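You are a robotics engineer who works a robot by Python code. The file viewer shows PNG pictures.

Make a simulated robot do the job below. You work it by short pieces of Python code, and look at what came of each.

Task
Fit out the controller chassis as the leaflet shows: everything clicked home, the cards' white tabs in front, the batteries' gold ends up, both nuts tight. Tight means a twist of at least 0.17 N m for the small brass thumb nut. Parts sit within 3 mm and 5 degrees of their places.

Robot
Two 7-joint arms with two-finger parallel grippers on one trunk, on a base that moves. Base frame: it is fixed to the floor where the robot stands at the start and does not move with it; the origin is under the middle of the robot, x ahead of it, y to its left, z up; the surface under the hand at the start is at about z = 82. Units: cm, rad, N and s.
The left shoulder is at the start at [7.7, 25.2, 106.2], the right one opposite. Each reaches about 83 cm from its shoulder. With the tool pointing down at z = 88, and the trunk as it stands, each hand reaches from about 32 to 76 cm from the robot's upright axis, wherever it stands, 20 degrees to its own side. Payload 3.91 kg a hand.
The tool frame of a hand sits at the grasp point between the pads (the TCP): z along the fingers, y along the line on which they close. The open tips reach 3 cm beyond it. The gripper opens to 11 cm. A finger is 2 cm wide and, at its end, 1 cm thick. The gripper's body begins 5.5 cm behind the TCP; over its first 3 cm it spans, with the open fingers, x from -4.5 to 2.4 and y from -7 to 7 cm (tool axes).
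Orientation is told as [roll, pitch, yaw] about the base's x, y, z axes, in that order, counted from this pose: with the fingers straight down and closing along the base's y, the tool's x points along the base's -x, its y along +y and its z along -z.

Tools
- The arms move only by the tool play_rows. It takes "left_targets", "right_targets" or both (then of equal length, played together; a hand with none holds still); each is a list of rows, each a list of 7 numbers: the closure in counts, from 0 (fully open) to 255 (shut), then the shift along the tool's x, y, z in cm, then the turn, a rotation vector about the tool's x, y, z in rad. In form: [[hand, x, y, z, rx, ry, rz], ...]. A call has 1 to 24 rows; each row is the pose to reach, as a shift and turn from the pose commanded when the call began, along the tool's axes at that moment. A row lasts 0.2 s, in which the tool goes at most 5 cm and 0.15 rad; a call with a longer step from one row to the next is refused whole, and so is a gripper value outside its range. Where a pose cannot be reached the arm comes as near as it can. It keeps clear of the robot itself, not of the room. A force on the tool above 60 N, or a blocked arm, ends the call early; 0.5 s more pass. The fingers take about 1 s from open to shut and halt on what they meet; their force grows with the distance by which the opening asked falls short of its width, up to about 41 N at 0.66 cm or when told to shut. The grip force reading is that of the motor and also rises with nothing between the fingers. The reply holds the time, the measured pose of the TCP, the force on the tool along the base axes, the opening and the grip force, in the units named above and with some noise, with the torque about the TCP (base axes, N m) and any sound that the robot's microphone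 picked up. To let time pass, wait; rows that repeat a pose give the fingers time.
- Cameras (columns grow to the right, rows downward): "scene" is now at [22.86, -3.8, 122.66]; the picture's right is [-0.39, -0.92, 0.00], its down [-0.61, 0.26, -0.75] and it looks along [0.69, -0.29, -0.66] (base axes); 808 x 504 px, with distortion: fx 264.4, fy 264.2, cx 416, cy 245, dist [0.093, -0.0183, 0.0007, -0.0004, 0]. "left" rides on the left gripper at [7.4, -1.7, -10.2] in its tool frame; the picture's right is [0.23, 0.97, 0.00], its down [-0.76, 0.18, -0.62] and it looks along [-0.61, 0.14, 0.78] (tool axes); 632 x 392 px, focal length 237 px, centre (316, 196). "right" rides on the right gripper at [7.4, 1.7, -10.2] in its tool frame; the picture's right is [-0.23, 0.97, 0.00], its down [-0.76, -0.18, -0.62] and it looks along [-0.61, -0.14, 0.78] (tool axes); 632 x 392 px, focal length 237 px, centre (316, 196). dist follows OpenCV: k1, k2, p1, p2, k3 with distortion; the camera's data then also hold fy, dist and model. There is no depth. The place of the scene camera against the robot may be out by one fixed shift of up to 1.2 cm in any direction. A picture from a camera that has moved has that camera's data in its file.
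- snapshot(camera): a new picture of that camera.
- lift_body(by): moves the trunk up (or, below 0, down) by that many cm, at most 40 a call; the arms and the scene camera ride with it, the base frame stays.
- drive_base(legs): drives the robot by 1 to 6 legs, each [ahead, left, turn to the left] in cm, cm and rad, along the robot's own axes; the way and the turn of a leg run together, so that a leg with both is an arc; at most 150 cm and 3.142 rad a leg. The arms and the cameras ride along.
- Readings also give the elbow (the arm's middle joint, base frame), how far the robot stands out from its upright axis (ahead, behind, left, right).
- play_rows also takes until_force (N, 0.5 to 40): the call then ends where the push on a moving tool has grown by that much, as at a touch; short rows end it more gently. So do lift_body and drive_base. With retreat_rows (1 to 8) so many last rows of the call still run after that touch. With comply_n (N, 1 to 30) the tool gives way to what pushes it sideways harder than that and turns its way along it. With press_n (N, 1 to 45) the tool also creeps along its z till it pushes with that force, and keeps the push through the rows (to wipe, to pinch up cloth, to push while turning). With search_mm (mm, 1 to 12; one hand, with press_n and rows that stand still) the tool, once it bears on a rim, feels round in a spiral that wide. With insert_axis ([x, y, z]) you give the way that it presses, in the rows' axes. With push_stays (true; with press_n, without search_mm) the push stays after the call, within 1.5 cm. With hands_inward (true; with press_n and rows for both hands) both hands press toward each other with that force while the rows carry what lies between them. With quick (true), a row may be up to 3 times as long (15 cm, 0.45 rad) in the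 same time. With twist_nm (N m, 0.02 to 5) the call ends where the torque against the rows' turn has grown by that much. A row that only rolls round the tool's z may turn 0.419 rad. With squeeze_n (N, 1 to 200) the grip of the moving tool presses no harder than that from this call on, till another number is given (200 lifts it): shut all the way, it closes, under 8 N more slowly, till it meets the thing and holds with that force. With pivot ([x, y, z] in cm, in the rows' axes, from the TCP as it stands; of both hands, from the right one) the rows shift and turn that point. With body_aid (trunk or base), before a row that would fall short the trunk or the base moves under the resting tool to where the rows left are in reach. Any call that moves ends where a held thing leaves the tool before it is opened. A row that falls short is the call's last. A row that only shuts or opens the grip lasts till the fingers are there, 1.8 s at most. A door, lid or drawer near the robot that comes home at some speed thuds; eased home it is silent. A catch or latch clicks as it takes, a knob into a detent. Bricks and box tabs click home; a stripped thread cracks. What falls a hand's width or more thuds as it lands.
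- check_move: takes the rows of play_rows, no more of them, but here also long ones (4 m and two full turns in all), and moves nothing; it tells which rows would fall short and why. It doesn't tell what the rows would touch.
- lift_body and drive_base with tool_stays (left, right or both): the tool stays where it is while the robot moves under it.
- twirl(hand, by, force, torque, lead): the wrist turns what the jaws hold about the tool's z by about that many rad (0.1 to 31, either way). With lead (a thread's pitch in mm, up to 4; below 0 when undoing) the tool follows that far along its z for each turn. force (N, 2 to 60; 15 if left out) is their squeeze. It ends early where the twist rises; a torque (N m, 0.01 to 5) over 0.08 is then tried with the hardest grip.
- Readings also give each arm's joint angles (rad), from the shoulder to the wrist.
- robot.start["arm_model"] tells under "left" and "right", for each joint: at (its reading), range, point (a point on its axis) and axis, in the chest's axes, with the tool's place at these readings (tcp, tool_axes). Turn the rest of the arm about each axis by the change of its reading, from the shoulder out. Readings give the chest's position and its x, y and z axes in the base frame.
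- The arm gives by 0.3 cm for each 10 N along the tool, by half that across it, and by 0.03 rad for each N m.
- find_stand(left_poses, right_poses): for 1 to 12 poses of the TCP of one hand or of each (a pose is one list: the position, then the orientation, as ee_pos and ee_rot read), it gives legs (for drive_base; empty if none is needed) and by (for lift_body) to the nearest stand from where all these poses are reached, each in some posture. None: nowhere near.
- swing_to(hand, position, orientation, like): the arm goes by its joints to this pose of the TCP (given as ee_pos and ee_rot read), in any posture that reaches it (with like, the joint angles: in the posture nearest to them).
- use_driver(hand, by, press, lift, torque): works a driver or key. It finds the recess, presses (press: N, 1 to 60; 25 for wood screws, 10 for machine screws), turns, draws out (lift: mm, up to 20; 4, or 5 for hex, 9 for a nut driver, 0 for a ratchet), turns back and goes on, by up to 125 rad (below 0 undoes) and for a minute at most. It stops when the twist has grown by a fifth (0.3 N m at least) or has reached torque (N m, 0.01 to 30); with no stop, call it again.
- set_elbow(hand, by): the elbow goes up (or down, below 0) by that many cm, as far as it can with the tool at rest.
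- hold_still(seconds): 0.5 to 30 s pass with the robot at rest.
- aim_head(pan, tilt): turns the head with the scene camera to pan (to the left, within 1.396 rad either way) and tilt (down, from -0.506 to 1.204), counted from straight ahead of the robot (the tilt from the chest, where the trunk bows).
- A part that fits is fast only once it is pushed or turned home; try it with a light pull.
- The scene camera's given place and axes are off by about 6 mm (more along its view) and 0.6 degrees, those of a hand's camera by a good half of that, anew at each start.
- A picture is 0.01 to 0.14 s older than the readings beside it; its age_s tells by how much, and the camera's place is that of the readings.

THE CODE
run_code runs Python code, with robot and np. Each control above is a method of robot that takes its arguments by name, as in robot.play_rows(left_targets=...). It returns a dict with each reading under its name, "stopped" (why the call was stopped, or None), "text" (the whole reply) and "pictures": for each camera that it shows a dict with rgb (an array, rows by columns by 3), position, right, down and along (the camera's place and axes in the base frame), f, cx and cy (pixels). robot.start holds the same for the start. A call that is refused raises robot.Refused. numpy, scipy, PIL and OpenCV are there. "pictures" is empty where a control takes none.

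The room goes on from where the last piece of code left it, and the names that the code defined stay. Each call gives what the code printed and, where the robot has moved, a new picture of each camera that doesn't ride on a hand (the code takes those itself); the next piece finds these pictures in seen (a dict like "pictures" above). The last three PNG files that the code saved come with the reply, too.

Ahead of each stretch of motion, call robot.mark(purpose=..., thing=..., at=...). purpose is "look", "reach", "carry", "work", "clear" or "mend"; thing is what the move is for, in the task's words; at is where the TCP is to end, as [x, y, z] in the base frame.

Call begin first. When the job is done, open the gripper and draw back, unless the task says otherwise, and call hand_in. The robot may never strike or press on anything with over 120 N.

Request:
begin()

```text
The code runs in /workdir/runs/start0.
time_s: 0.0
left_ee_pos: [42.54, 7.85, 114.61]
left_ee_rot: [0.0, 0.0, 0.001]
left_contact_force: [-0.8, 1.0, 0.3]
left_moment: [-0.01, 0.01, 0.01]
left_gripper_width: 11.0
left_grip_force: 0.0
left_joint angles: [2.567, 0.386, -1.265, 1.663, 2.053, -1.967, 1.442]
left_elbow: [36.47, 35.11, 120.4]
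right_ee_pos: [32.31, -28.6, 111.15]
right_ee_rot: [0.0, 0.001, -0.001]
right_contact_force: [-1.2, 0.3, -0.1]
right_moment: [-0.02, 0.02, 0.0]
right_gripper_width: 11.01
right_grip_force: 0.1
right_joint angles: [0.599, 2.286, 0.534, 2.197, 2.457, -1.522, 0.796]
right_elbow: [9.63, -49.36, 129.22]
trunk travel left (down, up): [-32.5, 18.9]
robot x, y, heading: [-0.16, -0.04, -0.003]
stands out: [47.3, 31.1, 42.1, 57.3]
chest position: [6.05, -0.06, 107.28]
chest axes: [[0.8457, 0.0, -0.5337], [0.0, 1.0, 0.0], [0.5337, 0.0, 0.8457]]
head pan, tilt: [-0.4, 0.719]
at 0 s; pictures: scene
```

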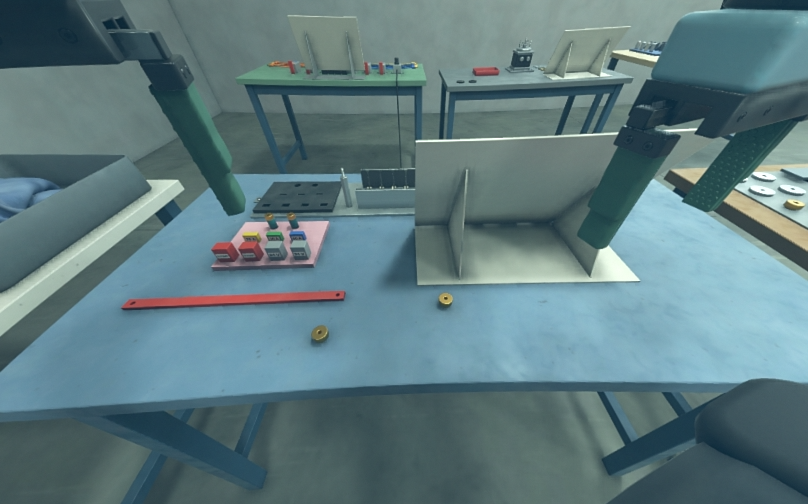

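```python
from PIL import Image
import cv2, json
s=robot.start
print(s.keys())
for k,v in s.items():
    if k not in('pictures',): print(k, v)
p=s['pictures']['scene']
print({k:v for k,v in p.items() if k!='rgb'})
def save(p,name,crop=None,sc=2):
    im=Image.fromarray(np.asarray(p['rgb']).astype(np.uint8))
    if crop: im=im.crop(crop)
    im=im.resize((int(im.width*sc),int(im.height*sc)),Image.LANCZOS)
    im.save(name)
save(p,'a.png',(100,140,500,380),4)
L=robot.snapshot(camera='left'); R=robot.snapshot(camera='right')
print(L.keys())
save(L['pictures']['left'],'l.png'); save(R['pictures']['right'],'r.png')
```

```text
dict_keys(['stopped', 'text', 'time_s', 'left_ee_pos', 'left_ee_rot', 'left_contact_force', 'left_moment', 'left_gripper_width', 'left_grip_force', 'left_joint angles', 'left_elbow', 'right_ee_pos', 'right_ee_rot', 'right_contact_force', 'right_moment', 'right_gripper_width', 'right_grip_force', 'right_joint angles', 'right_elbow', 'trunk travel left (down, up)', 'robot x, y, heading', 'stands out', 'chest position', 'chest axes', 'head pan, tilt', 'pictures', 'arm_model'])
stopped None
text time_s: 0.0
left_ee_pos: [42.54, 7.85, 114.61]
left_ee_rot: [0.0, 0.0, 0.001]
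left_contact_force: [-0.8, 1.0, 0.3]
left_moment: [-0.01, 0.01, 0.01]
left_gripper_width: 11.0
left_grip_force: 0.0
left_joint angles: [2.567, 0.386, -1.265, 1.663, 2.053, -1.967, 1.442]
left_elbow: [36.47, 35.11, 120.4]
right_ee_pos: [32.31, -28.6, 111.15]
right_ee_rot: [0.0, 0.001, -0.001]
right_contact_force: [-1.2, 0.3, -0.1]
right_moment: [-0.02, 0.02, 0.0]
right_gripper_width: 11.01
right_grip_force: 0.1
right_joint angles: [0.599, 2.286, 0.534, 2.197, 2.457, -1.522, 0.796]
right_elbow: [9.63, -49.36, 129.22]
trunk travel left (down, up): [-32.5, 18.9]
robot x, y, heading: [-0.16, -0.04, -0.003]
stands out: [47.3, 31.1, 42.1, 57.3]
chest position: [6.05, -0.06, 107.28]
chest axes: [[0.8457, 0.0, -0.5337], [0.0, 1.0, 0.0], [0.5337, 0.0, 0.8457]]
head pan, tilt: [-0.4, 0.719]
time_s 0.0
left_ee_pos [42.54, 7.85, 114.61]
left_ee_rot [0.0, 0.0, 0.001]
left_contact_force [-0.8, 1.0, 0.3]
left_moment [-0.01, 0.01, 0.01]
left_gripper_width 11.0
left_grip_force 0.0
left_joint angles [2.567, 0.386, -1.265, 1.663, 2.053, -1.967, 1.442]
left_elbow [36.47, 35.11, 120.4]
right_ee_pos [32.31, -28.6, 111.15]
right_ee_rot [0.0, 0.001, -0.001]
right_contact_force [-1.2, 0.3, -0.1]
right_moment [-0.02, 0.02, 0.0]
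right_gripper_width 11.01
right_grip_force 0.1
right_joint angles [0.599, 2.286, 0.534, 2.197, 2.457, -1.522, 0.796]
right_elbow [9.63, -49.36, 129.22]
trunk travel left (down, up) [-32.5, 18.9]
robot x, y, heading [-0.16, -0.04, -0.003]
stands out [47.3, 31.1, 42.1, 57.3]
chest position [6.05, -0.06, 107.28]
chest axes [[0.8457, 0.0, -0.5337], [0.0, 1.0, 0.0], [0.5337, 0.0, 0.8457]]
head pan, tilt [-0.4, 0.719]
arm_model {'left': {'at': [2.56825, 0.38537, -1.26484, 1.66312, 2.05216, -1.96681, 1.44147], 'range': [[-1.15192, 2.96706], [-0.40143, 2.56563], [-2.56563, 2.56563], [0.03491, 2.51327], [-2.86234, 2.86234], [-2.00713, 2.00713], [-3.00197, 3.00197]], 'point': [[2.0, 18.2, 0.0], [2.0, 25.2, 0.0], [7.02, 28.95, 7.77], [18.55, 35.06, 27.3], [19.01, 26.95, 33.6], [16.83, 7.85, 41.76], [19.76, 7.84, 37.11]], 'axis': [[0.0, -1.0, 0.0], [-0.8401, 0.0, 0.5425], [-0.5027, -0.376, -0.7784], [0.8625, -0.2791, -0.4222], [0.1046, 0.9145, -0.3908], [-0.8382, -0.1305, -0.5296], [-0.5342, 0.0006, 0.8454]], 'slides': [False, False, False, False, False, False, False], 'tcp': [26.98, 7.84, 25.7], 'tool_axes': [[-0.8454, -0.0016, -0.5342], [-0.001, 1.0, -0.0013], [0.5342, -0.0006, -0.8454]]}, 'right': {'at': [0.59882, 2.28586, 0.53477, 2.19807, 2.45777, -1.52245, 0.79622], 'range': [[-1.15192, 2.96706], [-0.40143, 2.56563], [-2.56563, 2.56563], [0.03491, 2.51327], [-2.86234, 2.86234], [-2.00713, 2.00713], [-3.00197, 3.00197]], 'point': [[2.0, -18.2, 0.0], [2.0, -25.2, 0.0], [-1.69, -32.74, 5.41], [-8.82, -49.33, 20.43], [-2.78, -43.56, 26.43], [10.1, -28.65, 33.36], [13.03, -28.65, 28.71]], 'axis': [[0.0, -1.0, 0.0], [-0.826, 0.0, -0.5636], [-0.3696, -0.7551, 0.5416], [-0.7872, 0.5641, 0.2493], [0.6167, 0.7137, 0.3322], [0.6043, -0.6996, 0.3813], [0.5338, 0.0001, -0.8456]], 'slides':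 [False, False, False, False, False, False, False], 'tcp': [20.24, -28.64, 17.3], 'tool_axes': [[-0.8456, 0.0002, -0.5338], [0.0001, 1.0, 0.0002], [0.5338, 0.0001, -0.8456]]}}
{'position': array([ 22.86,  -3.8 , 122.66]), 'right': array([-0.3896, -0.921 ,  0.    ]), 'down': array([-0.607 ,  0.2567, -0.7521]), 'along': array([ 0.6927, -0.293 , -0.659 ]), 'f': 264.4, 'cx': 416.0, 'cy': 245.0, 'fy': 264.2, 'dist': array([ 0.093 , -0.0183,  0.0007, -0.0004,  0.    ]), 'model': 'radial', 'age_s': 0.093}
dict_keys(['stopped', 'text', 'taken', 'pictures'])
at 0 s; pictures: a.png, l.png, r.png
```

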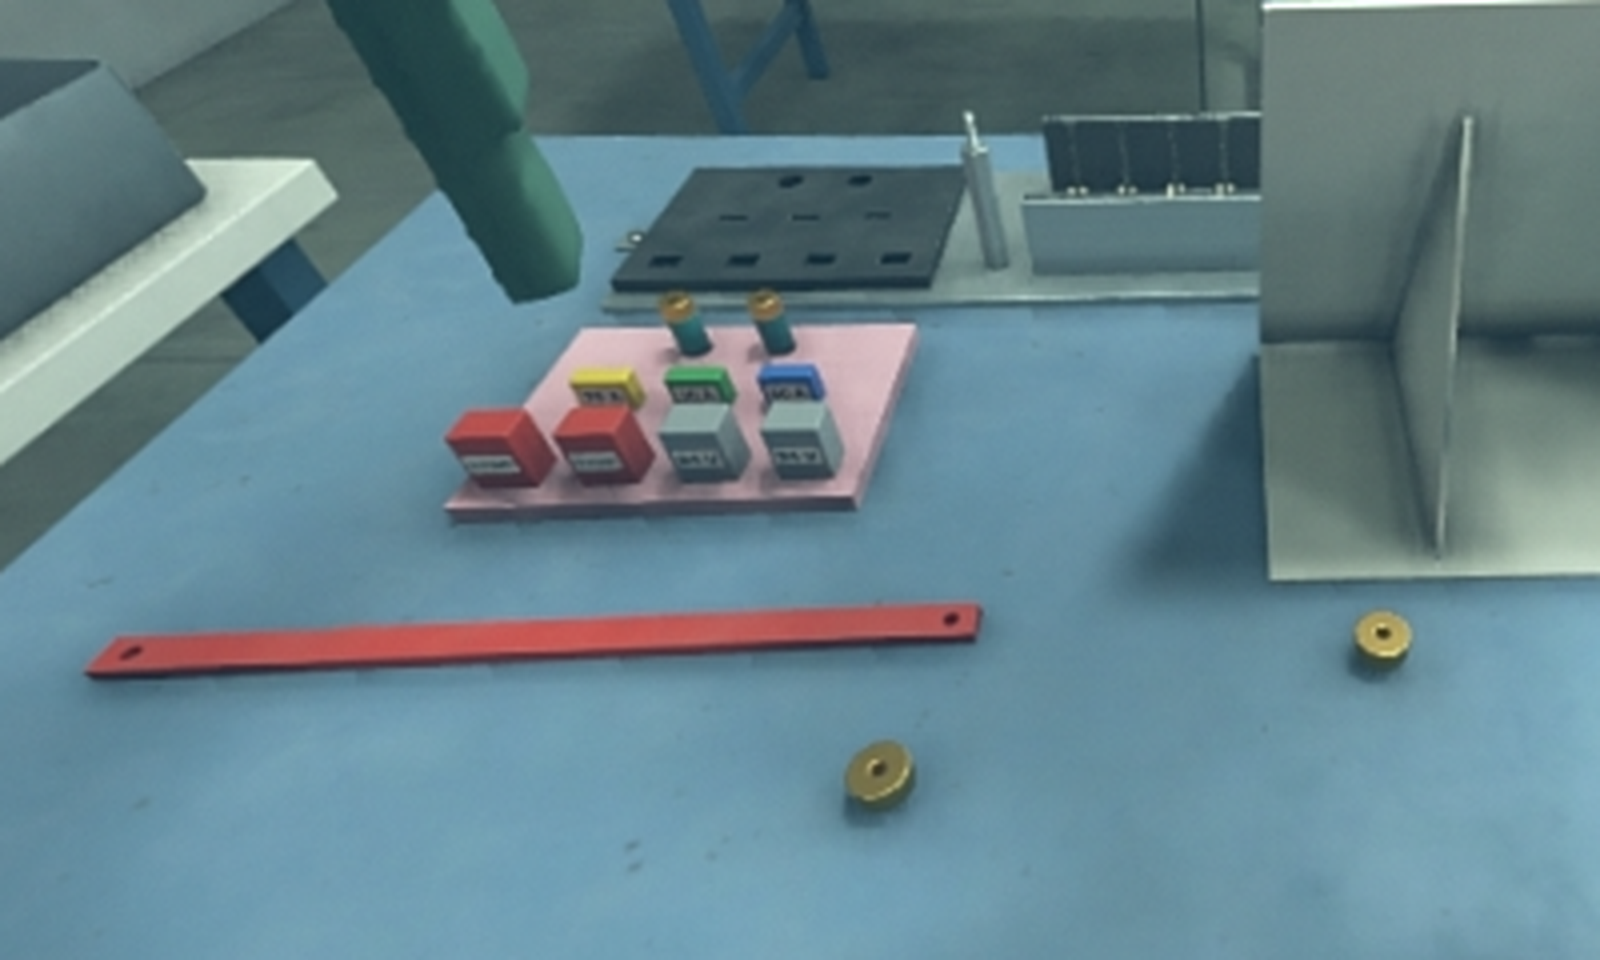

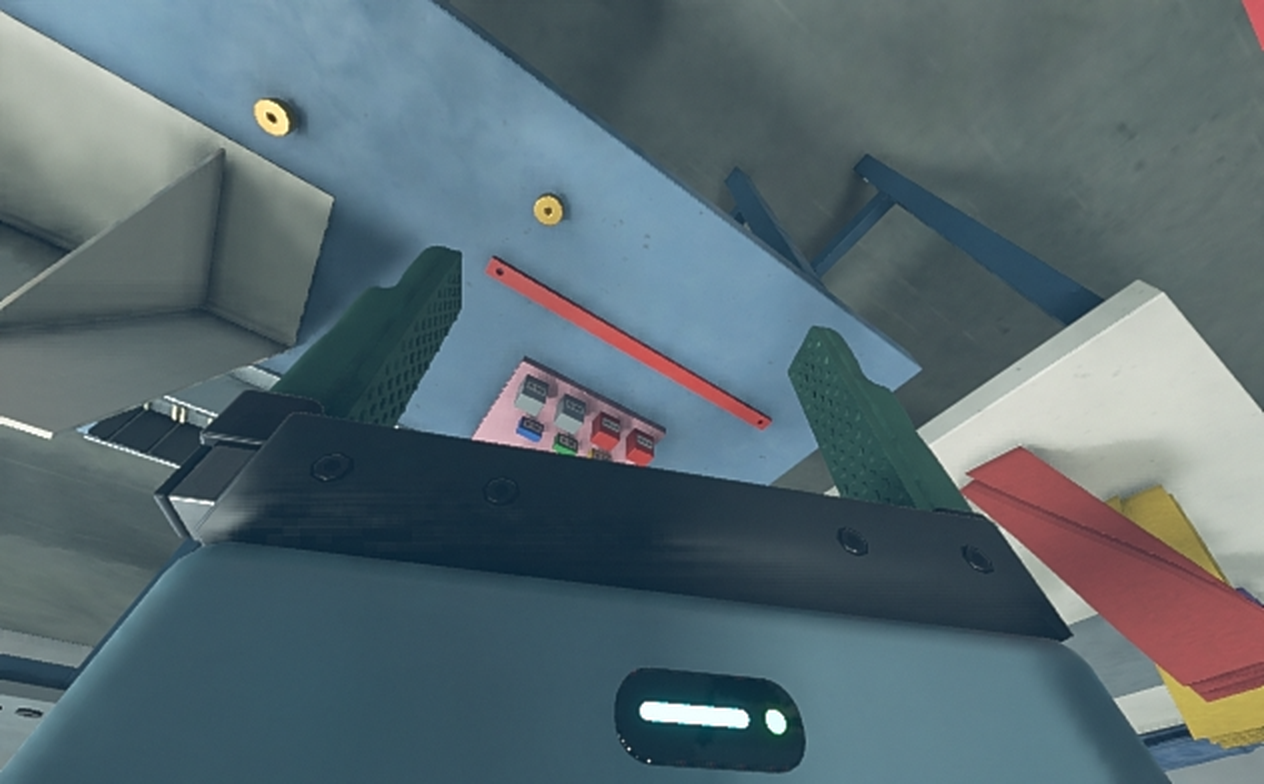

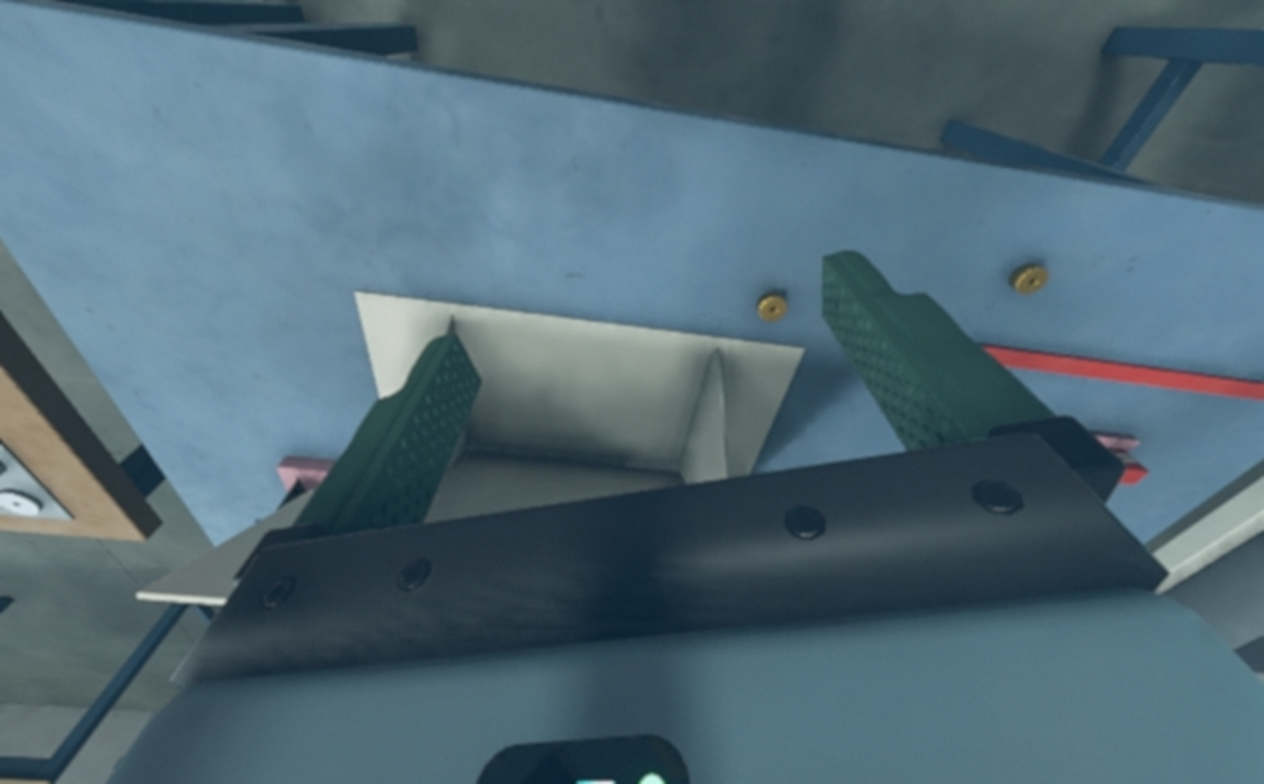

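```python
from scipy.spatial.transform import Rotation as Rot
np.set_printoptions(precision=3,suppress=True,linewidth=150)
def camK(p):
    return np.array([[p['f'],0,p['cx']],[0,p.get('fy',p['f']),p['cy']],[0,0,1.]]), np.array(p.get('dist',np.zeros(5)),float)
def camR(p): return np.array([p['right'],p['down'],p['along']],float)
def ray(p,u,v):
    K,D=camK(p)
    n=cv2.undistortPointsIter(np.array([[[u,v]]],float),K,D,None,None,(3,100,1e-10))[0,0]
    d=camR(p).T@np.array([n[0],n[1],1.]); return d/np.linalg.norm(d)
def hit(p,u,v,z):
    d=ray(p,u,v); o=np.array(p['position'],float); return o+d*(z-o[2])/d[2]
def proj(p,X):
    K,D=camK(p); X=np.atleast_2d(np.array(X,float))
    c=(X-np.array(p['position']))@camR(p).T
    return cv2.projectPoints(c,np.zeros(3),np.zeros(3),K,D)[0][:,0]
def tri(obs):
    A=np.zeros((3,3));b=np.zeros(3)
    for p,u,v in obs:
        d=ray(p,u,v);M=np.eye(3)-np.outer(d,d);A+=M;b+=M@np.array(p['position'])
    X=np.linalg.solve(A,b)
    return X,[np.round(proj(p,X)[0]-[u,v],1) for p,u,v in obs]
S0=p; L0=L['pictures']['left']; R0=R['pictures']['right']
print({k:v for k,v in L0.items() if k!='rgb'})
print('nutA',tri([(S0,319.8,333),(L0,274,105),(R0,515,139.5)]))
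print('nutB',tri([(S0,445.6,298.5),(L0,136,58.5),(R0,385.5,153.5)]))
for n,(u,v) in dict(nearL=(0,414),nearM=(400,384),nearR=(750,382),farL=(224,174),farM=(340,174),leftedge=(100,283),leftedge2=(0,370),rightedge=(655,181),rightedge2=(808,285),standNL=(417,284),standNR=(640,281),standFL=(415,226),barL=(123,307),barR=(345,297),foamNL=(212,269),foamNR=(314,267),chNL=(251,217)).items():
    print(n,hit(S0,u,v,82))
print('leaf top',tri([(S0,415.5,141),(L0,25,218)]))
```

```text
{'position': array([ 35.03,   6.11, 124.8 ]), 'right': array([-0.229,  0.974, -0.001]), 'down': array([0.761, 0.179, 0.624]), 'along': array([ 0.608,  0.142, -0.781]), 'f': 236.7, 'cx': 316.0, 'cy': 196.0, 'age_s': 0.11}
nutA (array([49.389,  1.702, 84.435]), [array([-3.1,  2.6]), array([-3.1,  1.1]), array([-0.3, -0.4])])
nutB (array([ 47.384, -19.487,  84.195]), [array([-1.9,  3.2]), array([-4.3,  1. ]), array([-0.1,  0.4])])
nearL [56.277 39.092 82.   ]
nearM [38.577 -7.958 82.   ]
nearR [ 21.226 -53.203  82.   ]
farL [120.649  20.689  82.   ]
farM [108.181 -12.643  82.   ]
leftedge [78.704 36.573 82.   ]
leftedge2 [63.868 42.49  82.   ]
rightedge [ 64.576 -98.782  82.   ]
rightedge2 [ 27.596 -83.506  82.   ]
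standNL [ 54.649 -17.464  82.   ]
standNR [ 39.047 -57.638  82.   ]
standFL [ 72.451 -24.5    82.   ]
barL [70.39  31.145 82.   ]
barR [57.088 -3.713 82.   ]
foamNL [74.943 19.119 82.   ]
foamNR [67.494  0.621 82.   ]
chNL [92.106 12.769 82.   ]
leaf top (array([ 57.193, -18.033, 108.625]), [array([-1.4,  3.8]), array([-7.2,  3.4])])
at 0 s; pictures: none, as the robot has not moved
```

```python
robot.mark(purpose='look',thing='way round the table to the leaflet',at=[42.5,7.9,114.6])
r=robot.aim_head(pan=1.1,tilt=0.45); S1=r['pictures']['scene'] if r['pictures'] else robot.snapshot(camera='scene')['pictures']['scene']
save(S1,'a.png')
r=robot.aim_head(pan=-1.39,tilt=0.45); S2=r['pictures']['scene'] if r['pictures'] else robot.snapshot(camera='scene')['pictures']['scene']
save(S2,'b.png')
print(r['text'])
```

```text
time_s: 4.7
left_ee_pos: [42.54, 7.85, 114.61]
left_ee_rot: [0.0, 0.0, 0.001]
left_contact_force: [0.0, -0.2, -0.3]
left_moment: [0.01, 0.0, 0.0]
left_gripper_width: 11.0
left_grip_force: 0.1
left_joint angles: [2.567, 0.386, -1.265, 1.663, 2.053, -1.967, 1.442]
left_elbow: [36.47, 35.11, 120.4]
right_ee_pos: [32.31, -28.6, 111.15]
right_ee_rot: [0.0, 0.001, -0.001]
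right_contact_force: [0.6, 0.3, 0.4]
right_moment: [-0.01, -0.04, 0.02]
right_gripper_width: 11.01
right_grip_force: 0.0
right_joint angles: [0.599, 2.286, 0.534, 2.197, 2.457, -1.522, 0.796]
right_elbow: [9.63, -49.36, 129.22]
trunk travel left (down, up): [-32.5, 18.9]
robot x, y, heading: [-0.16, -0.04, -0.003]
stands out: [47.3, 31.1, 42.1, 57.3]
chest position: [6.05, -0.06, 107.28]
chest axes: [[0.8457, 0.0, -0.5336], [0.0, 1.0, 0.0], [0.5336, 0.0, 0.8457]]
head pan, tilt: [-1.388, 0.45]
at 5 s; pictures: scene, a.png, b.png
```

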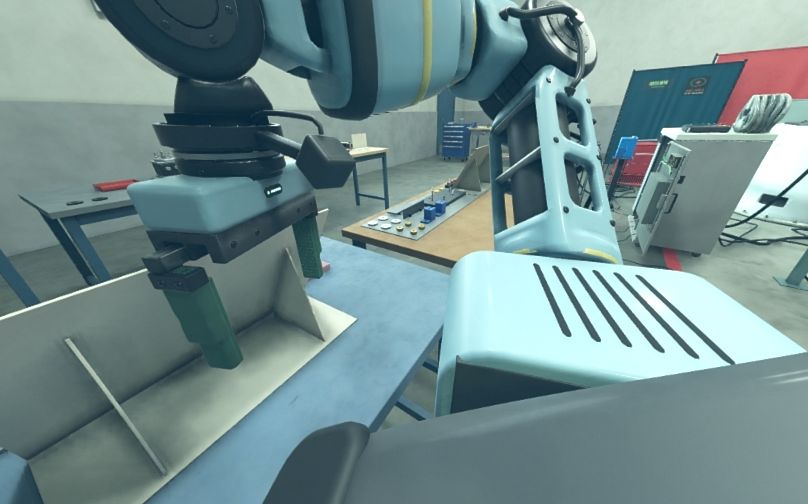

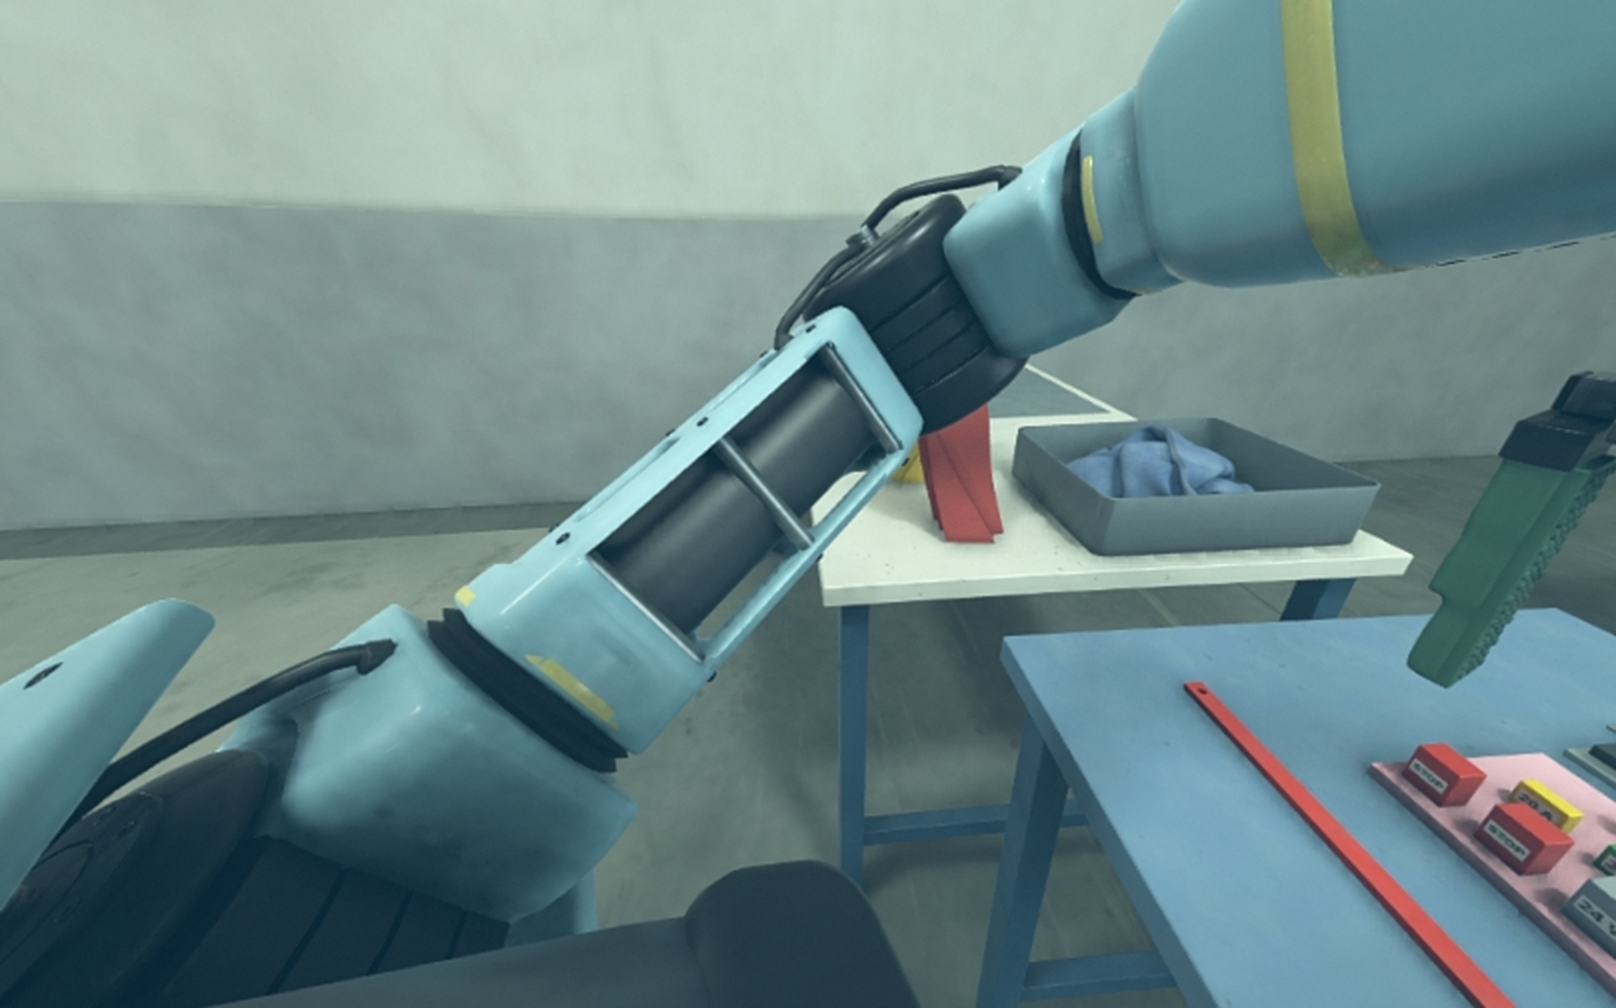

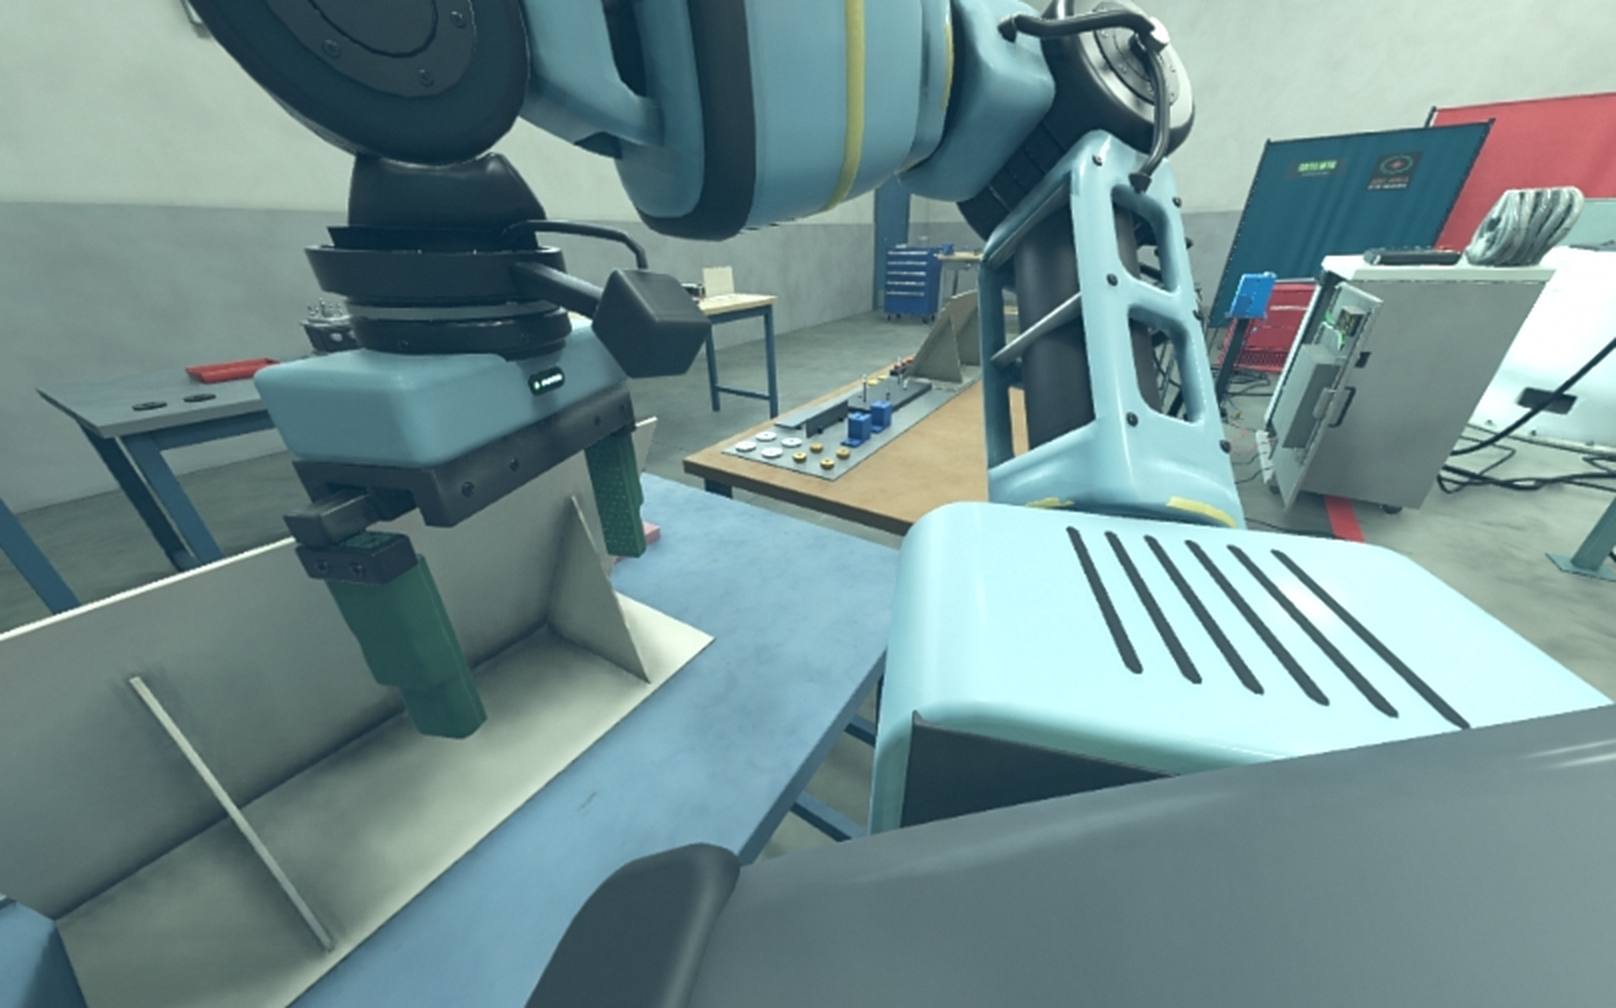

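```python
th=-0.363
U=np.array([np.cos(th),np.sin(th),0]);V=np.array([-np.sin(th),np.cos(th),0])
def uv(X): return np.array([X@U,X@V,X[2]])
print('S1')
for n,(u,v,z) in dict(wall1=(0,265,0),wall2=(290,251,0),wall3=(700,229,0),wallline=(0,101,None),whiteNR=(412,294,None),whiteleg=(425,440,0),blueNL=(501,318,82),blueFL=(778,304,82)).items():
    if z is not None: print(n,uv(hit(S1,u,v,z)))
print('white near corner',uv(tri([(S1,412,294),(L0,571,141)])[0]),tri([(S1,412,294),(L0,571,141)])[1])
print('white far corner',uv(tri([(S1,705,277),(S0,180,181)])[0]),tri([(S1,705,277),(S0,180,181)])[1])
for z in (85,90,95): print(z,uv(hit(S1,412,294,z)),uv(hit(S1,705,277,z)),uv(hit(S1,514,183,z)),uv(hit(S1,568,208,z)),uv(hit(S1,406,258,z)))
print('S0')
for n,(u,v,z) in dict(gleg1=(283,174,0),gleg2=(305,160,0),gleg3=(420,170,0),wall=(215,113,0),wall2=(450,113,0),wall3=(120,155,0),wall4=(600,113,0),greyleg=(450,140,0),greyleg2=(580,135,0)).items():
    print(n,uv(hit(S0,u,v,z)))
for z in (75,82,90):
    print(z,[uv(hit(S0,u,v,z)) for u,v in [(237,79),(425,80),(441,84),(633,78)]])
print('S2')
for n,(u,v,z) in dict(woodFL=(342,230,82),woodL=(455,262,82),woodfar=(460,182,82),cab=(650,252,0),cab2=(705,256,0),t3leg=(358,206,0),t3leg2=(387,208,0),greyleg=(105,285,0),wall=(0,256,0),wall2=(437,155,0),post=(790,285,0),blueFR=(322,237,82)).items():
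    print(n,uv(hit(S2,u,v,z)))
save(S2,'a.png',(320,100,808,320),3.3)
save(S0,'b.png',(150,0,700,200),3)
save(S1,'c.png',(350,150,808,450),3.3)
```

```text
S1
wall1 [-318.008  275.013    0.   ]
wall2 [-87.279 274.726   0.   ]
wall3 [373.529 281.576   0.   ]
whiteleg [25.58  84.406 -0.   ]
blueNL [39.775 63.272 82.   ]
blueFL [107.722  63.123  82.   ]
white near corner [19.535 71.075 83.288] [array([1.3, 4.7]), array([7.4, 3.2])]
white far corner [108.755  78.859  78.703] [array([-1.5,  2.4]), array([-1.4, -2.6])]
85 [19.189 70.754 85.   ] [97.61  71.378 85.   ] [ 98.794 186.919  85.   ] [100.141 131.879  85.   ] [19.109 89.99  85.   ]
90 [18.567 63.946 90.   ] [87.296 64.493 90.   ] [ 88.334 165.756  90.   ] [ 89.514 117.517  90.   ] [18.496 80.805 90.   ]
95 [17.944 57.138 95.   ] [76.982 57.608 95.   ] [ 77.874 144.592  95.   ] [ 78.887 103.156  95.   ] [17.884 71.62  95.   ]
S0
gleg1 [272.877 125.364   0.   ]
gleg2 [305.539 113.219   0.   ]
gleg3 [279.82   -9.125   0.   ]
wall [462.769 278.37    0.   ]
wall2 [473.188 -65.283   0.   ]
wall3 [312.605 294.049   0.   ]
wall4 [ 445.624 -280.34     0.   ]
greyleg [361.075 -50.735   0.   ]
greyleg2 [ 362.69  -212.118    0.   ]
75 [array([283.988, 138.019,  75.   ]), array([292.354, -13.237,  75.   ]), array([276.283, -25.355,  75.   ]), array([ 270.354, -175.593,   75.   ])]
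82 [array([245.614, 118.418,  82.   ]), array([252.752, -10.622,  82.   ]), array([239.041, -20.96 ,  82.   ]), array([ 233.983, -149.132,   82.   ])]
90 [array([201.759,  96.017,  90.   ]), array([207.492,  -7.634,  90.   ]), array([196.479, -15.938,  90.   ]), array([ 192.416, -118.892,   90.   ])]
S2
woodFL [ 99.737 -77.36   82.   ]
woodL [ 47.443 -76.769  82.   ]
woodfar [  93.016 -189.105   82.   ]
cab [ -51.232 -332.44     0.   ]
cab2 [ -90.862 -347.363    0.   ]
t3leg [ 303.166 -298.699   -0.   ]
t3leg2 [ 259.019 -314.465    0.   ]
greyleg [323.661 -39.135   0.   ]
wall [465.565 -10.377  -0.   ]
wall2 [ 473.931 -898.145    0.   ]
post [-129.713 -315.912    0.   ]
blueFR [101.077 -67.986  82.   ]
at 5 s; pictures: a.png, b.png, c.png
```

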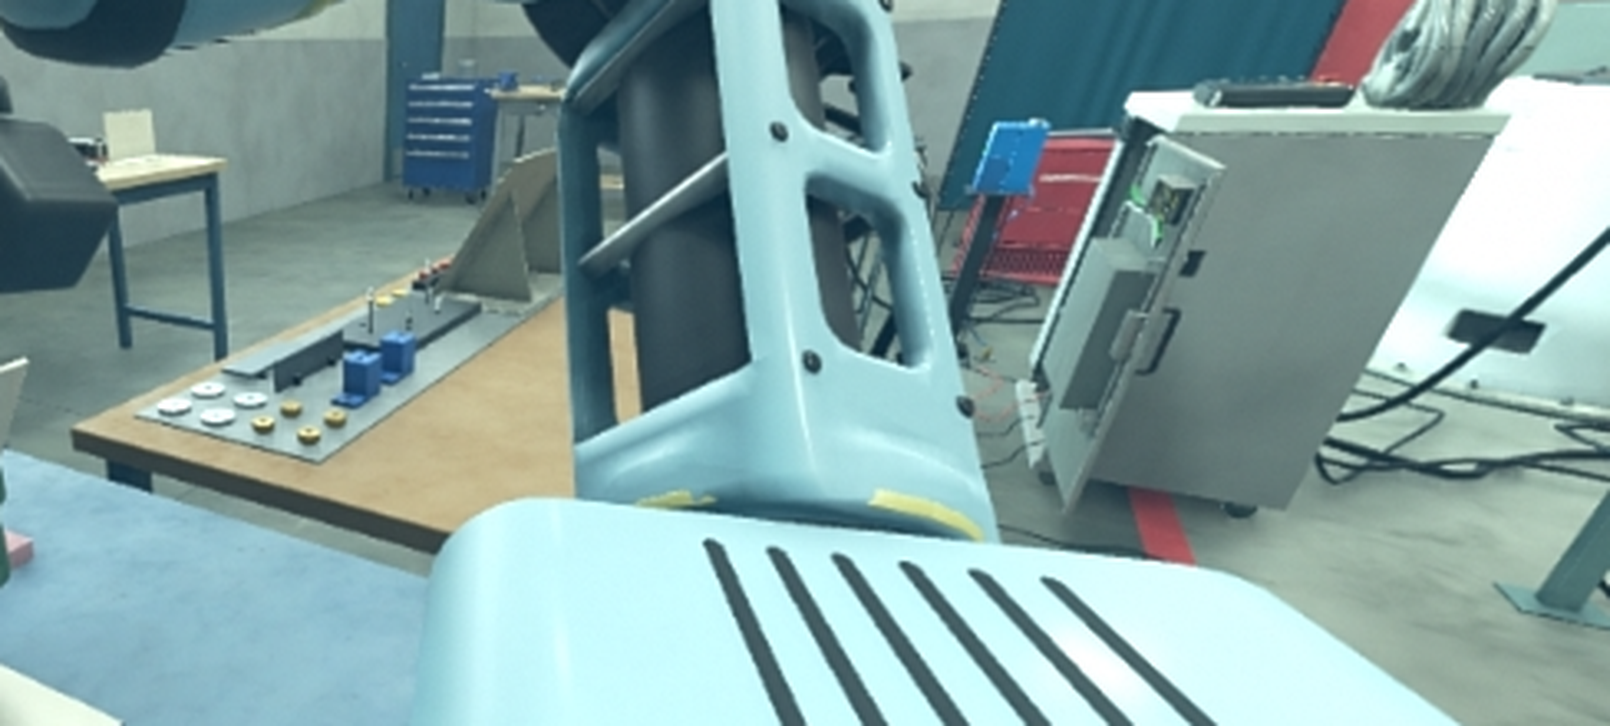

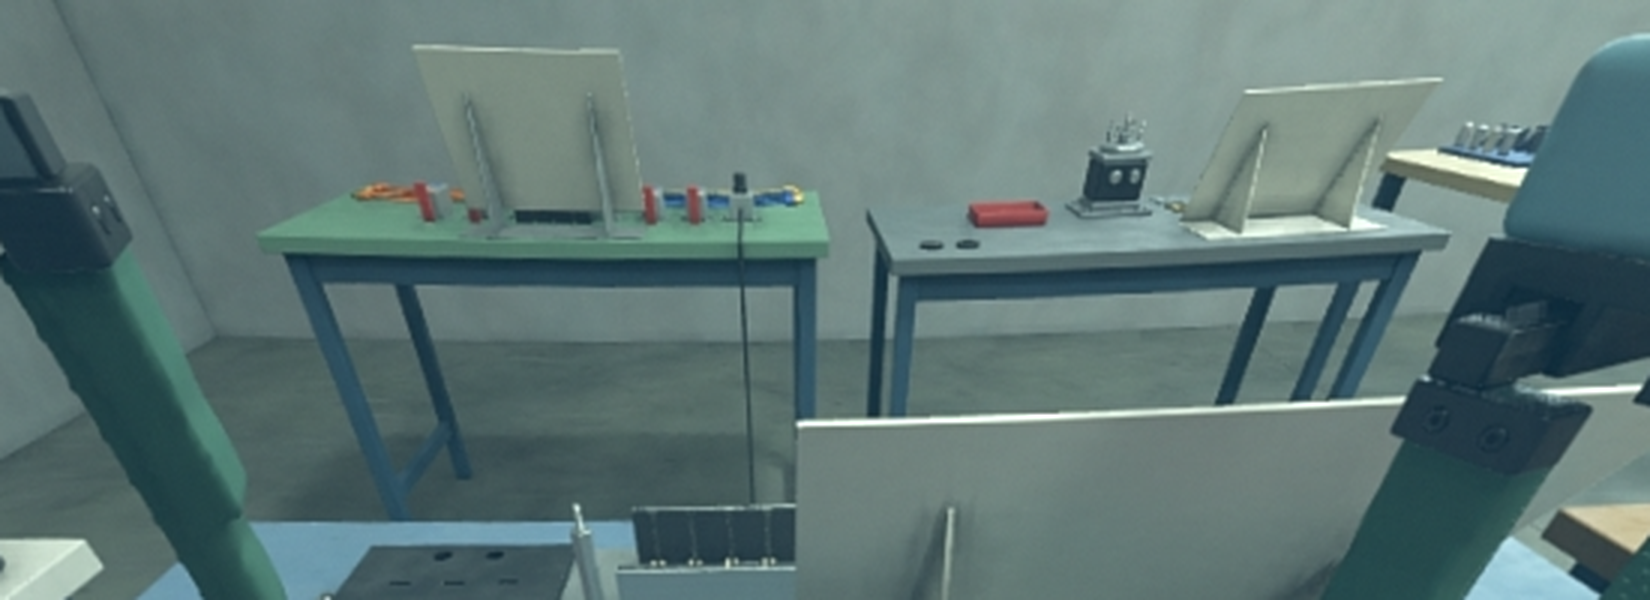

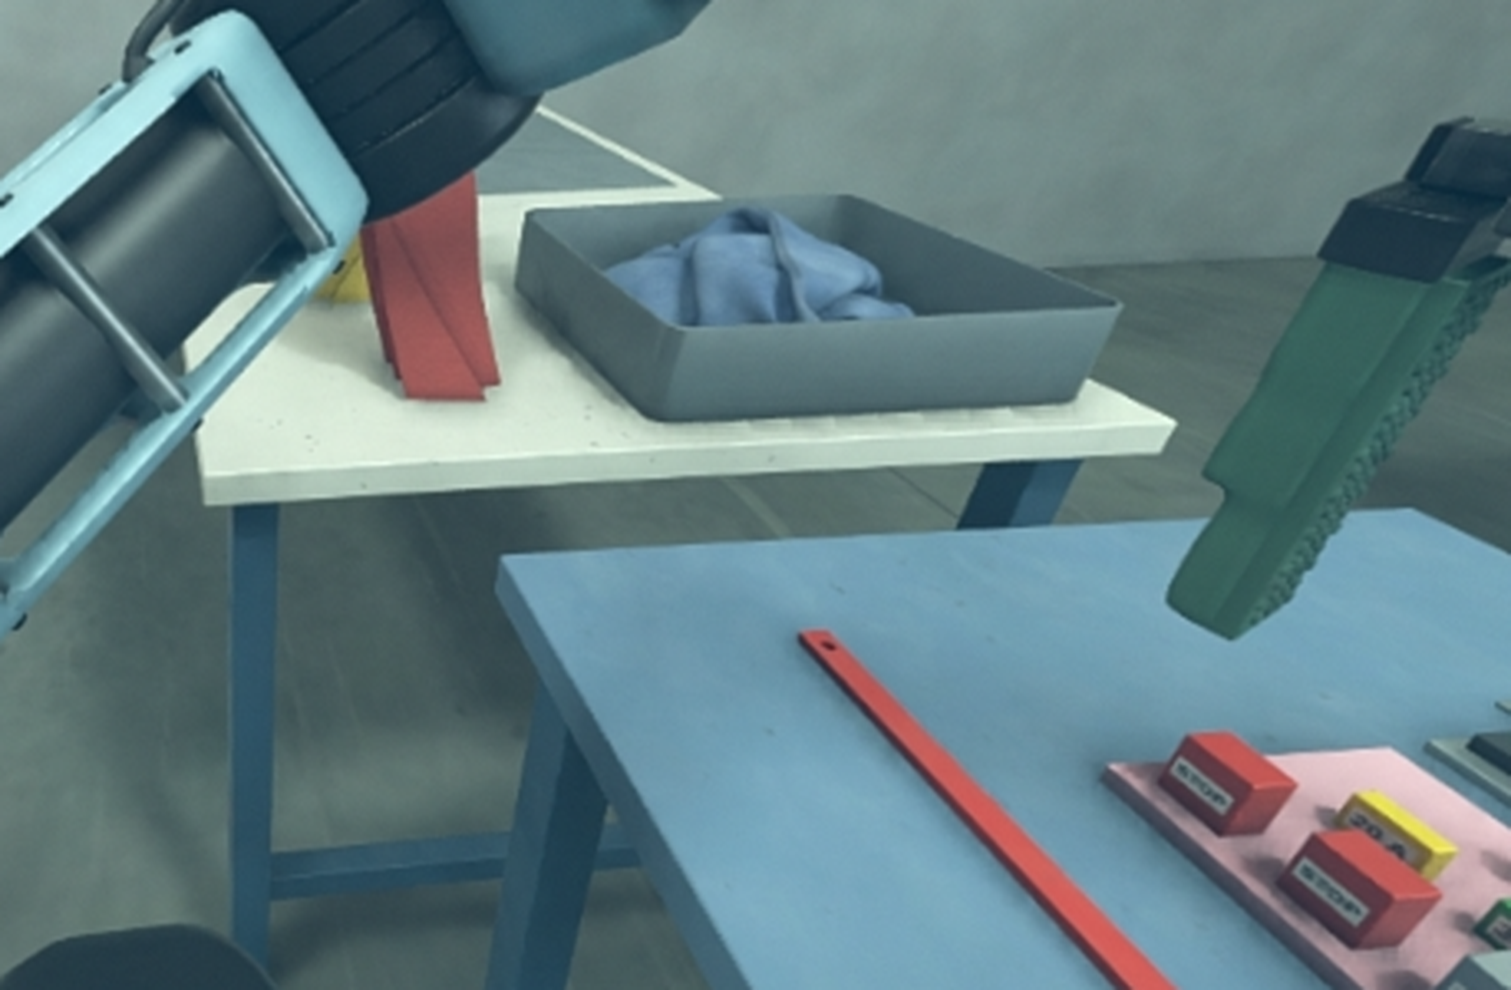

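```python
def W(u,v,z): return U*u+V*v+np.array([0,0,z])
def fs(**k):
    try:
        r=robot.find_stand(**k); print(r['text'])
    except Exception as e: print('ERR',e)
for name,(u,v,z) in dict(sock=(85,35,88),batt=(96,30,88),cage=(90,0,100),cage2=(90,-15,100),cards=(70,-55,100),nutB=(51,-1.4,85)).items():
    print(name)
    fs(left_poses=[list(W(u,v,z))+[0,0,th]])
    fs(right_poses=[list(W(u,v,z))+[0,0,th]])
for n,(u,v,z) in dict(post_b=(349,206,83),cageNL=(358,208,83),sockNL=(253,210,85),sockFL=(274,182,85),sockNR=(333,210,85),sockFR=(341,182,85),pink=(329,267,83.5)).items():
    print(n,uv(hit(S0 if n!='pink' else S2,u,v,z)))
print(uv(hit(R0,140,229,83.5)))
```

```text
sock
legs: [[30.0, -7.5, 0.0], [0.0, 0.0, -0.262]]
by: 0.0
legs: [[30.0, 15.0, 0.0], [0.0, 0.0, 0.262]]
by: 0.0
batt
legs: [[30.0, 7.5, 0.0], [0.0, 0.0, -1.047]]
by: 10.0
legs: [[30.0, 22.5, 0.0], [0.0, 0.0, 0.524]]
by: 0.0
cage
legs: [[22.5, -22.5, 0.0], [0.0, 0.0, -0.524]]
by: 0.0
legs: [[30.0, 7.5, 0.0]]
by: 0.0
cage2
legs: [[15.0, -22.5, 0.0], [0.0, 0.0, -1.047]]
by: 0.0
legs: [[22.5, -15.0, 0.0]]
by: 0.0
cards
legs: [[0.0, -37.5, 0.0], [0.0, 0.0, -1.047]]
by: 0.0
legs: [[15.0, -7.5, 0.0]]
by: 0.0
nutB
legs: [[7.5, -7.5, 0.0]]
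by: 0.0
legs: []
by: 0.0
post_b [84.687 20.444 83.   ]
cageNL [83.64 17.91 83.  ]
sockNL [80.215 42.438 85.   ]
sockFL [94.536 42.507 85.   ]
sockNR [79.818 23.335 85.   ]
sockFR [94.429 23.823 85.   ]
pink [ 78.49  -51.238  83.5  ]
[ 77.636 -50.908  83.5  ]
at 5 s; pictures: scene
```

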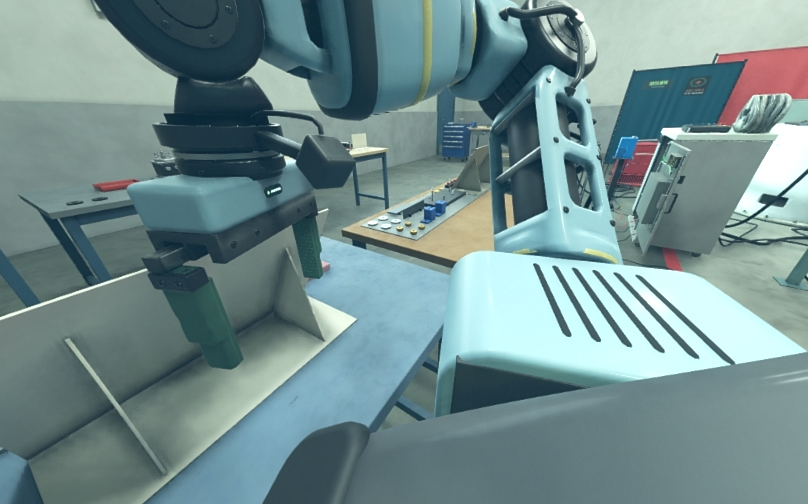

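```python
import time
def fs2(**k):
    r=robot.find_stand(**k)
    legs=r.get('legs')
    if legs is None: return None
    P=np.array([-0.16,-0.04,0]);h=-0.003
    for a,l,t in legs:
        P=P+np.array([a*np.cos(h)-l*np.sin(h),a*np.sin(h)+l*np.cos(h),0]);h+=t
    return uv(P)[:2].round(1),round(h-th,2),r['by']
for u in (90,100,110,120,135,150):
    print(u,fs2(left_poses=[list(W(u,0,90))+[0,0,th]]),fs2(right_poses=[list(W(u,0,90))+[0,0,th]]))
```

```text
90 (array([ 28.8, -13.2]), -0.16, 0.0) (array([25.3, 17.5]), 0.36, 0.0)
100 (array([ 21.8, -15.9]), -0.69, 0.0) (array([25.3, 17.5]), 0.62, 10.0)
110 (array([116.6, -12.2]), 0.36, -30.0) (array([117.5,  28.1]), 0.36, -30.0)
120 (array([117.5, -35.9]), 0.36, -30.0) (array([117.5,  28.1]), 0.36, -30.0)
135 (array([117.5, -35.9]), 0.36, -30.0) (array([120.1,  21.1]), 0.36, -30.0)
150 (array([117.5, -35.9]), 0.36, -30.0) (array([117.5,  28.1]), 0.36, -30.0)
at 5 s; pictures: scene
```

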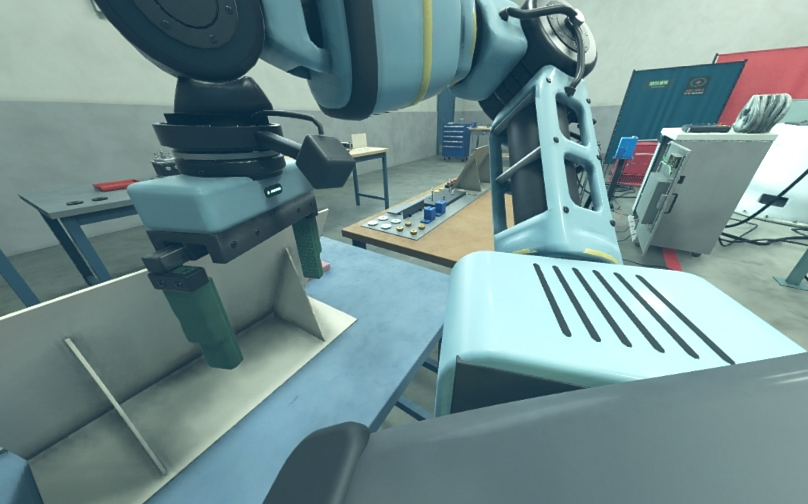

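```python
R00=np.diag([-1.,1,-1])
def Rm(rpy): return Rot.from_euler('xyz',rpy).as_matrix()@R00
def rpy(R): return Rot.from_matrix(R@R00).as_euler('xyz')
ST={'last':r}; CMD={}; GRIP={'left':0,'right':0}
def meas(h,r=None):
    r=r or ST['last']; return np.array(r[h+'_ee_pos'],float),Rm(r[h+'_ee_rot'])
def sync(hs=('left','right')):
    for h in hs: CMD[h]=meas(h)
sync()
def cnt(w): return int(round(255*(1-w/11.)))
def mkpath(h,wps,n=None,vmax=4.2,wmax=0.13,blend=3.0,ease=True):
    # wps: list of (pos,R,grip); returns dense path and its length in rows
    P=[CMD[h][0]]+[np.array(w[0],float) for w in wps]; Rs=[CMD[h][1]]+[w[1] for w in wps]; G=[GRIP[h]]+[w[2] for w in wps]
    ds=[max(np.linalg.norm(P[i+1]-P[i])/vmax,Rot.from_matrix(Rs[i].T@Rs[i+1]).magnitude()/wmax,1e-3) for i in range(len(wps))]
    S=np.r_[0,np.cumsum(ds)]
    def raw(s):
        s=min(max(s,0),S[-1]); i=min(np.searchsorted(S,s,side='right')-1,len(ds)-1); f=(s-S[i])/ds[i]
        return P[i]*(1-f)+P[i+1]*f, Rs[i]@Rot.from_rotvec(f*Rot.from_matrix(Rs[i].T@Rs[i+1]).as_rotvec()).as_matrix(), G[i]*(1-f)+G[i+1]*f
    def f(s):
        p,Rr,g=raw(s); b=min(blend/vmax,s,S[-1]-s)
        if b>1e-6 and len(wps)>1: p=np.mean([raw(s+x)[0] for x in np.linspace(-b,b,9)],axis=0)
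        return p,Rr,g
    return f,S[-1]
def prof(n):
    if n<=2: w=np.ones(n)
    else:
        w=np.ones(n); w[0]=0.5; w[-1]=0.35
        if n>4: w[-2]=0.75
    return np.cumsum(w)/w.sum(), w.sum()
def torows(h,poses):
    p0,R0_=CMD[h]
    return [[int(round(g))]+[float(x) for x in R0_.T@(p-p0)]+[float(x) for x in Rot.from_matrix(R0_.T@Rr).as_rotvec()] for p,Rr,g in poses]
def brief(r,hs=('left','right')):
    for h in hs:
        print(h,'pos',r[h+'_ee_pos'],'rot',r[h+'_ee_rot'],'F',r[h+'_contact_force'],'M',r[h+'_moment'],'w',r[h+'_gripper_width'],'gf',r[h+'_grip_force'],'elb',r[h+'_elbow'])
    known=('time_s','left_','right_','trunk travel','robot x','stands out','chest ','head pan')
    ex=[l for l in r['text'].split('\n') if not l.startswith(known)]
    print('t',r['time_s'],'stopped:',r['stopped'],ex)
def plan(left=None,right=None,**kw):
    ps={h:mkpath(h,w,**kw) for h,w in (('left',left),('right',right)) if w}
    Lm=max(v[1] for v in ps.values()); n=1
    while prof(n)[1]<Lm-1e-6: n+=1
    fr=prof(n)[0]
    return {h:[f(x*Lh) for x in fr] for h,(f,Lh) in ps.items()}
def play(poses,quiet=False,**opt):
    n=len(next(iter(poses.values())))
    for i in range(0,n,24):
        r=robot.play_rows(**{h+'_targets':torows(h,ps[i:i+24]) for h,ps in poses.items()},**opt)
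        ST['last']=r
        for h,ps in poses.items():
            e=ps[i:i+24][-1]; GRIP[h]=int(round(e[2]))
            if r['stopped'] or any(k in opt for k in('press_n','comply_n','search_mm')): CMD[h]=meas(h)
            else: CMD[h]=(np.array(e[0]),e[1])
        if r['stopped']: break
    if not quiet: brief(r,list(poses))
    return r
def chk(poses):
    n=len(next(iter(poses.values())))
    idx=list(range(n)) if n<=24 else list(np.round(np.linspace(0,n-1,24)).astype(int))
    r=robot.check_move(**{h+'_targets':torows(h,[ps[i] for i in idx]) for h,ps in poses.items()}); print(n,'rows;',r['text']); return r
PICS={}
def snap(cam,name):
    p=robot.snapshot(camera=cam)['pictures'][cam]; p['cam']=cam; p['state']={k:v for k,v in ST['last'].items() if k not in('pictures','text')}; PICS[name]=p; return p
for n_,p_,c_ in(('S0',S0,'scene'),('L0',L0,'left'),('R0',R0,'right')):
    p_['cam']=c_; p_['state']={k:v for k,v in robot.start.items() if k not in('pictures','text')}; PICS[n_]=p_
RA=Rm([0,0,th]); RB=Rm([0,-0.25,th])
nA=np.array([49.4,1.7,84.]); nB=np.array([47.4,-19.5,84.])
pA=nA-RA[:,2]*8; pB=nB-RB[:,2]*8
pl=plan(left=[(pA,RA,cnt(5.5))],right=[(pB,RB,cnt(5.5))]); chk(pl)
```

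```text
8 rows; every row is in reach
at 5 s; pictures: scene
```

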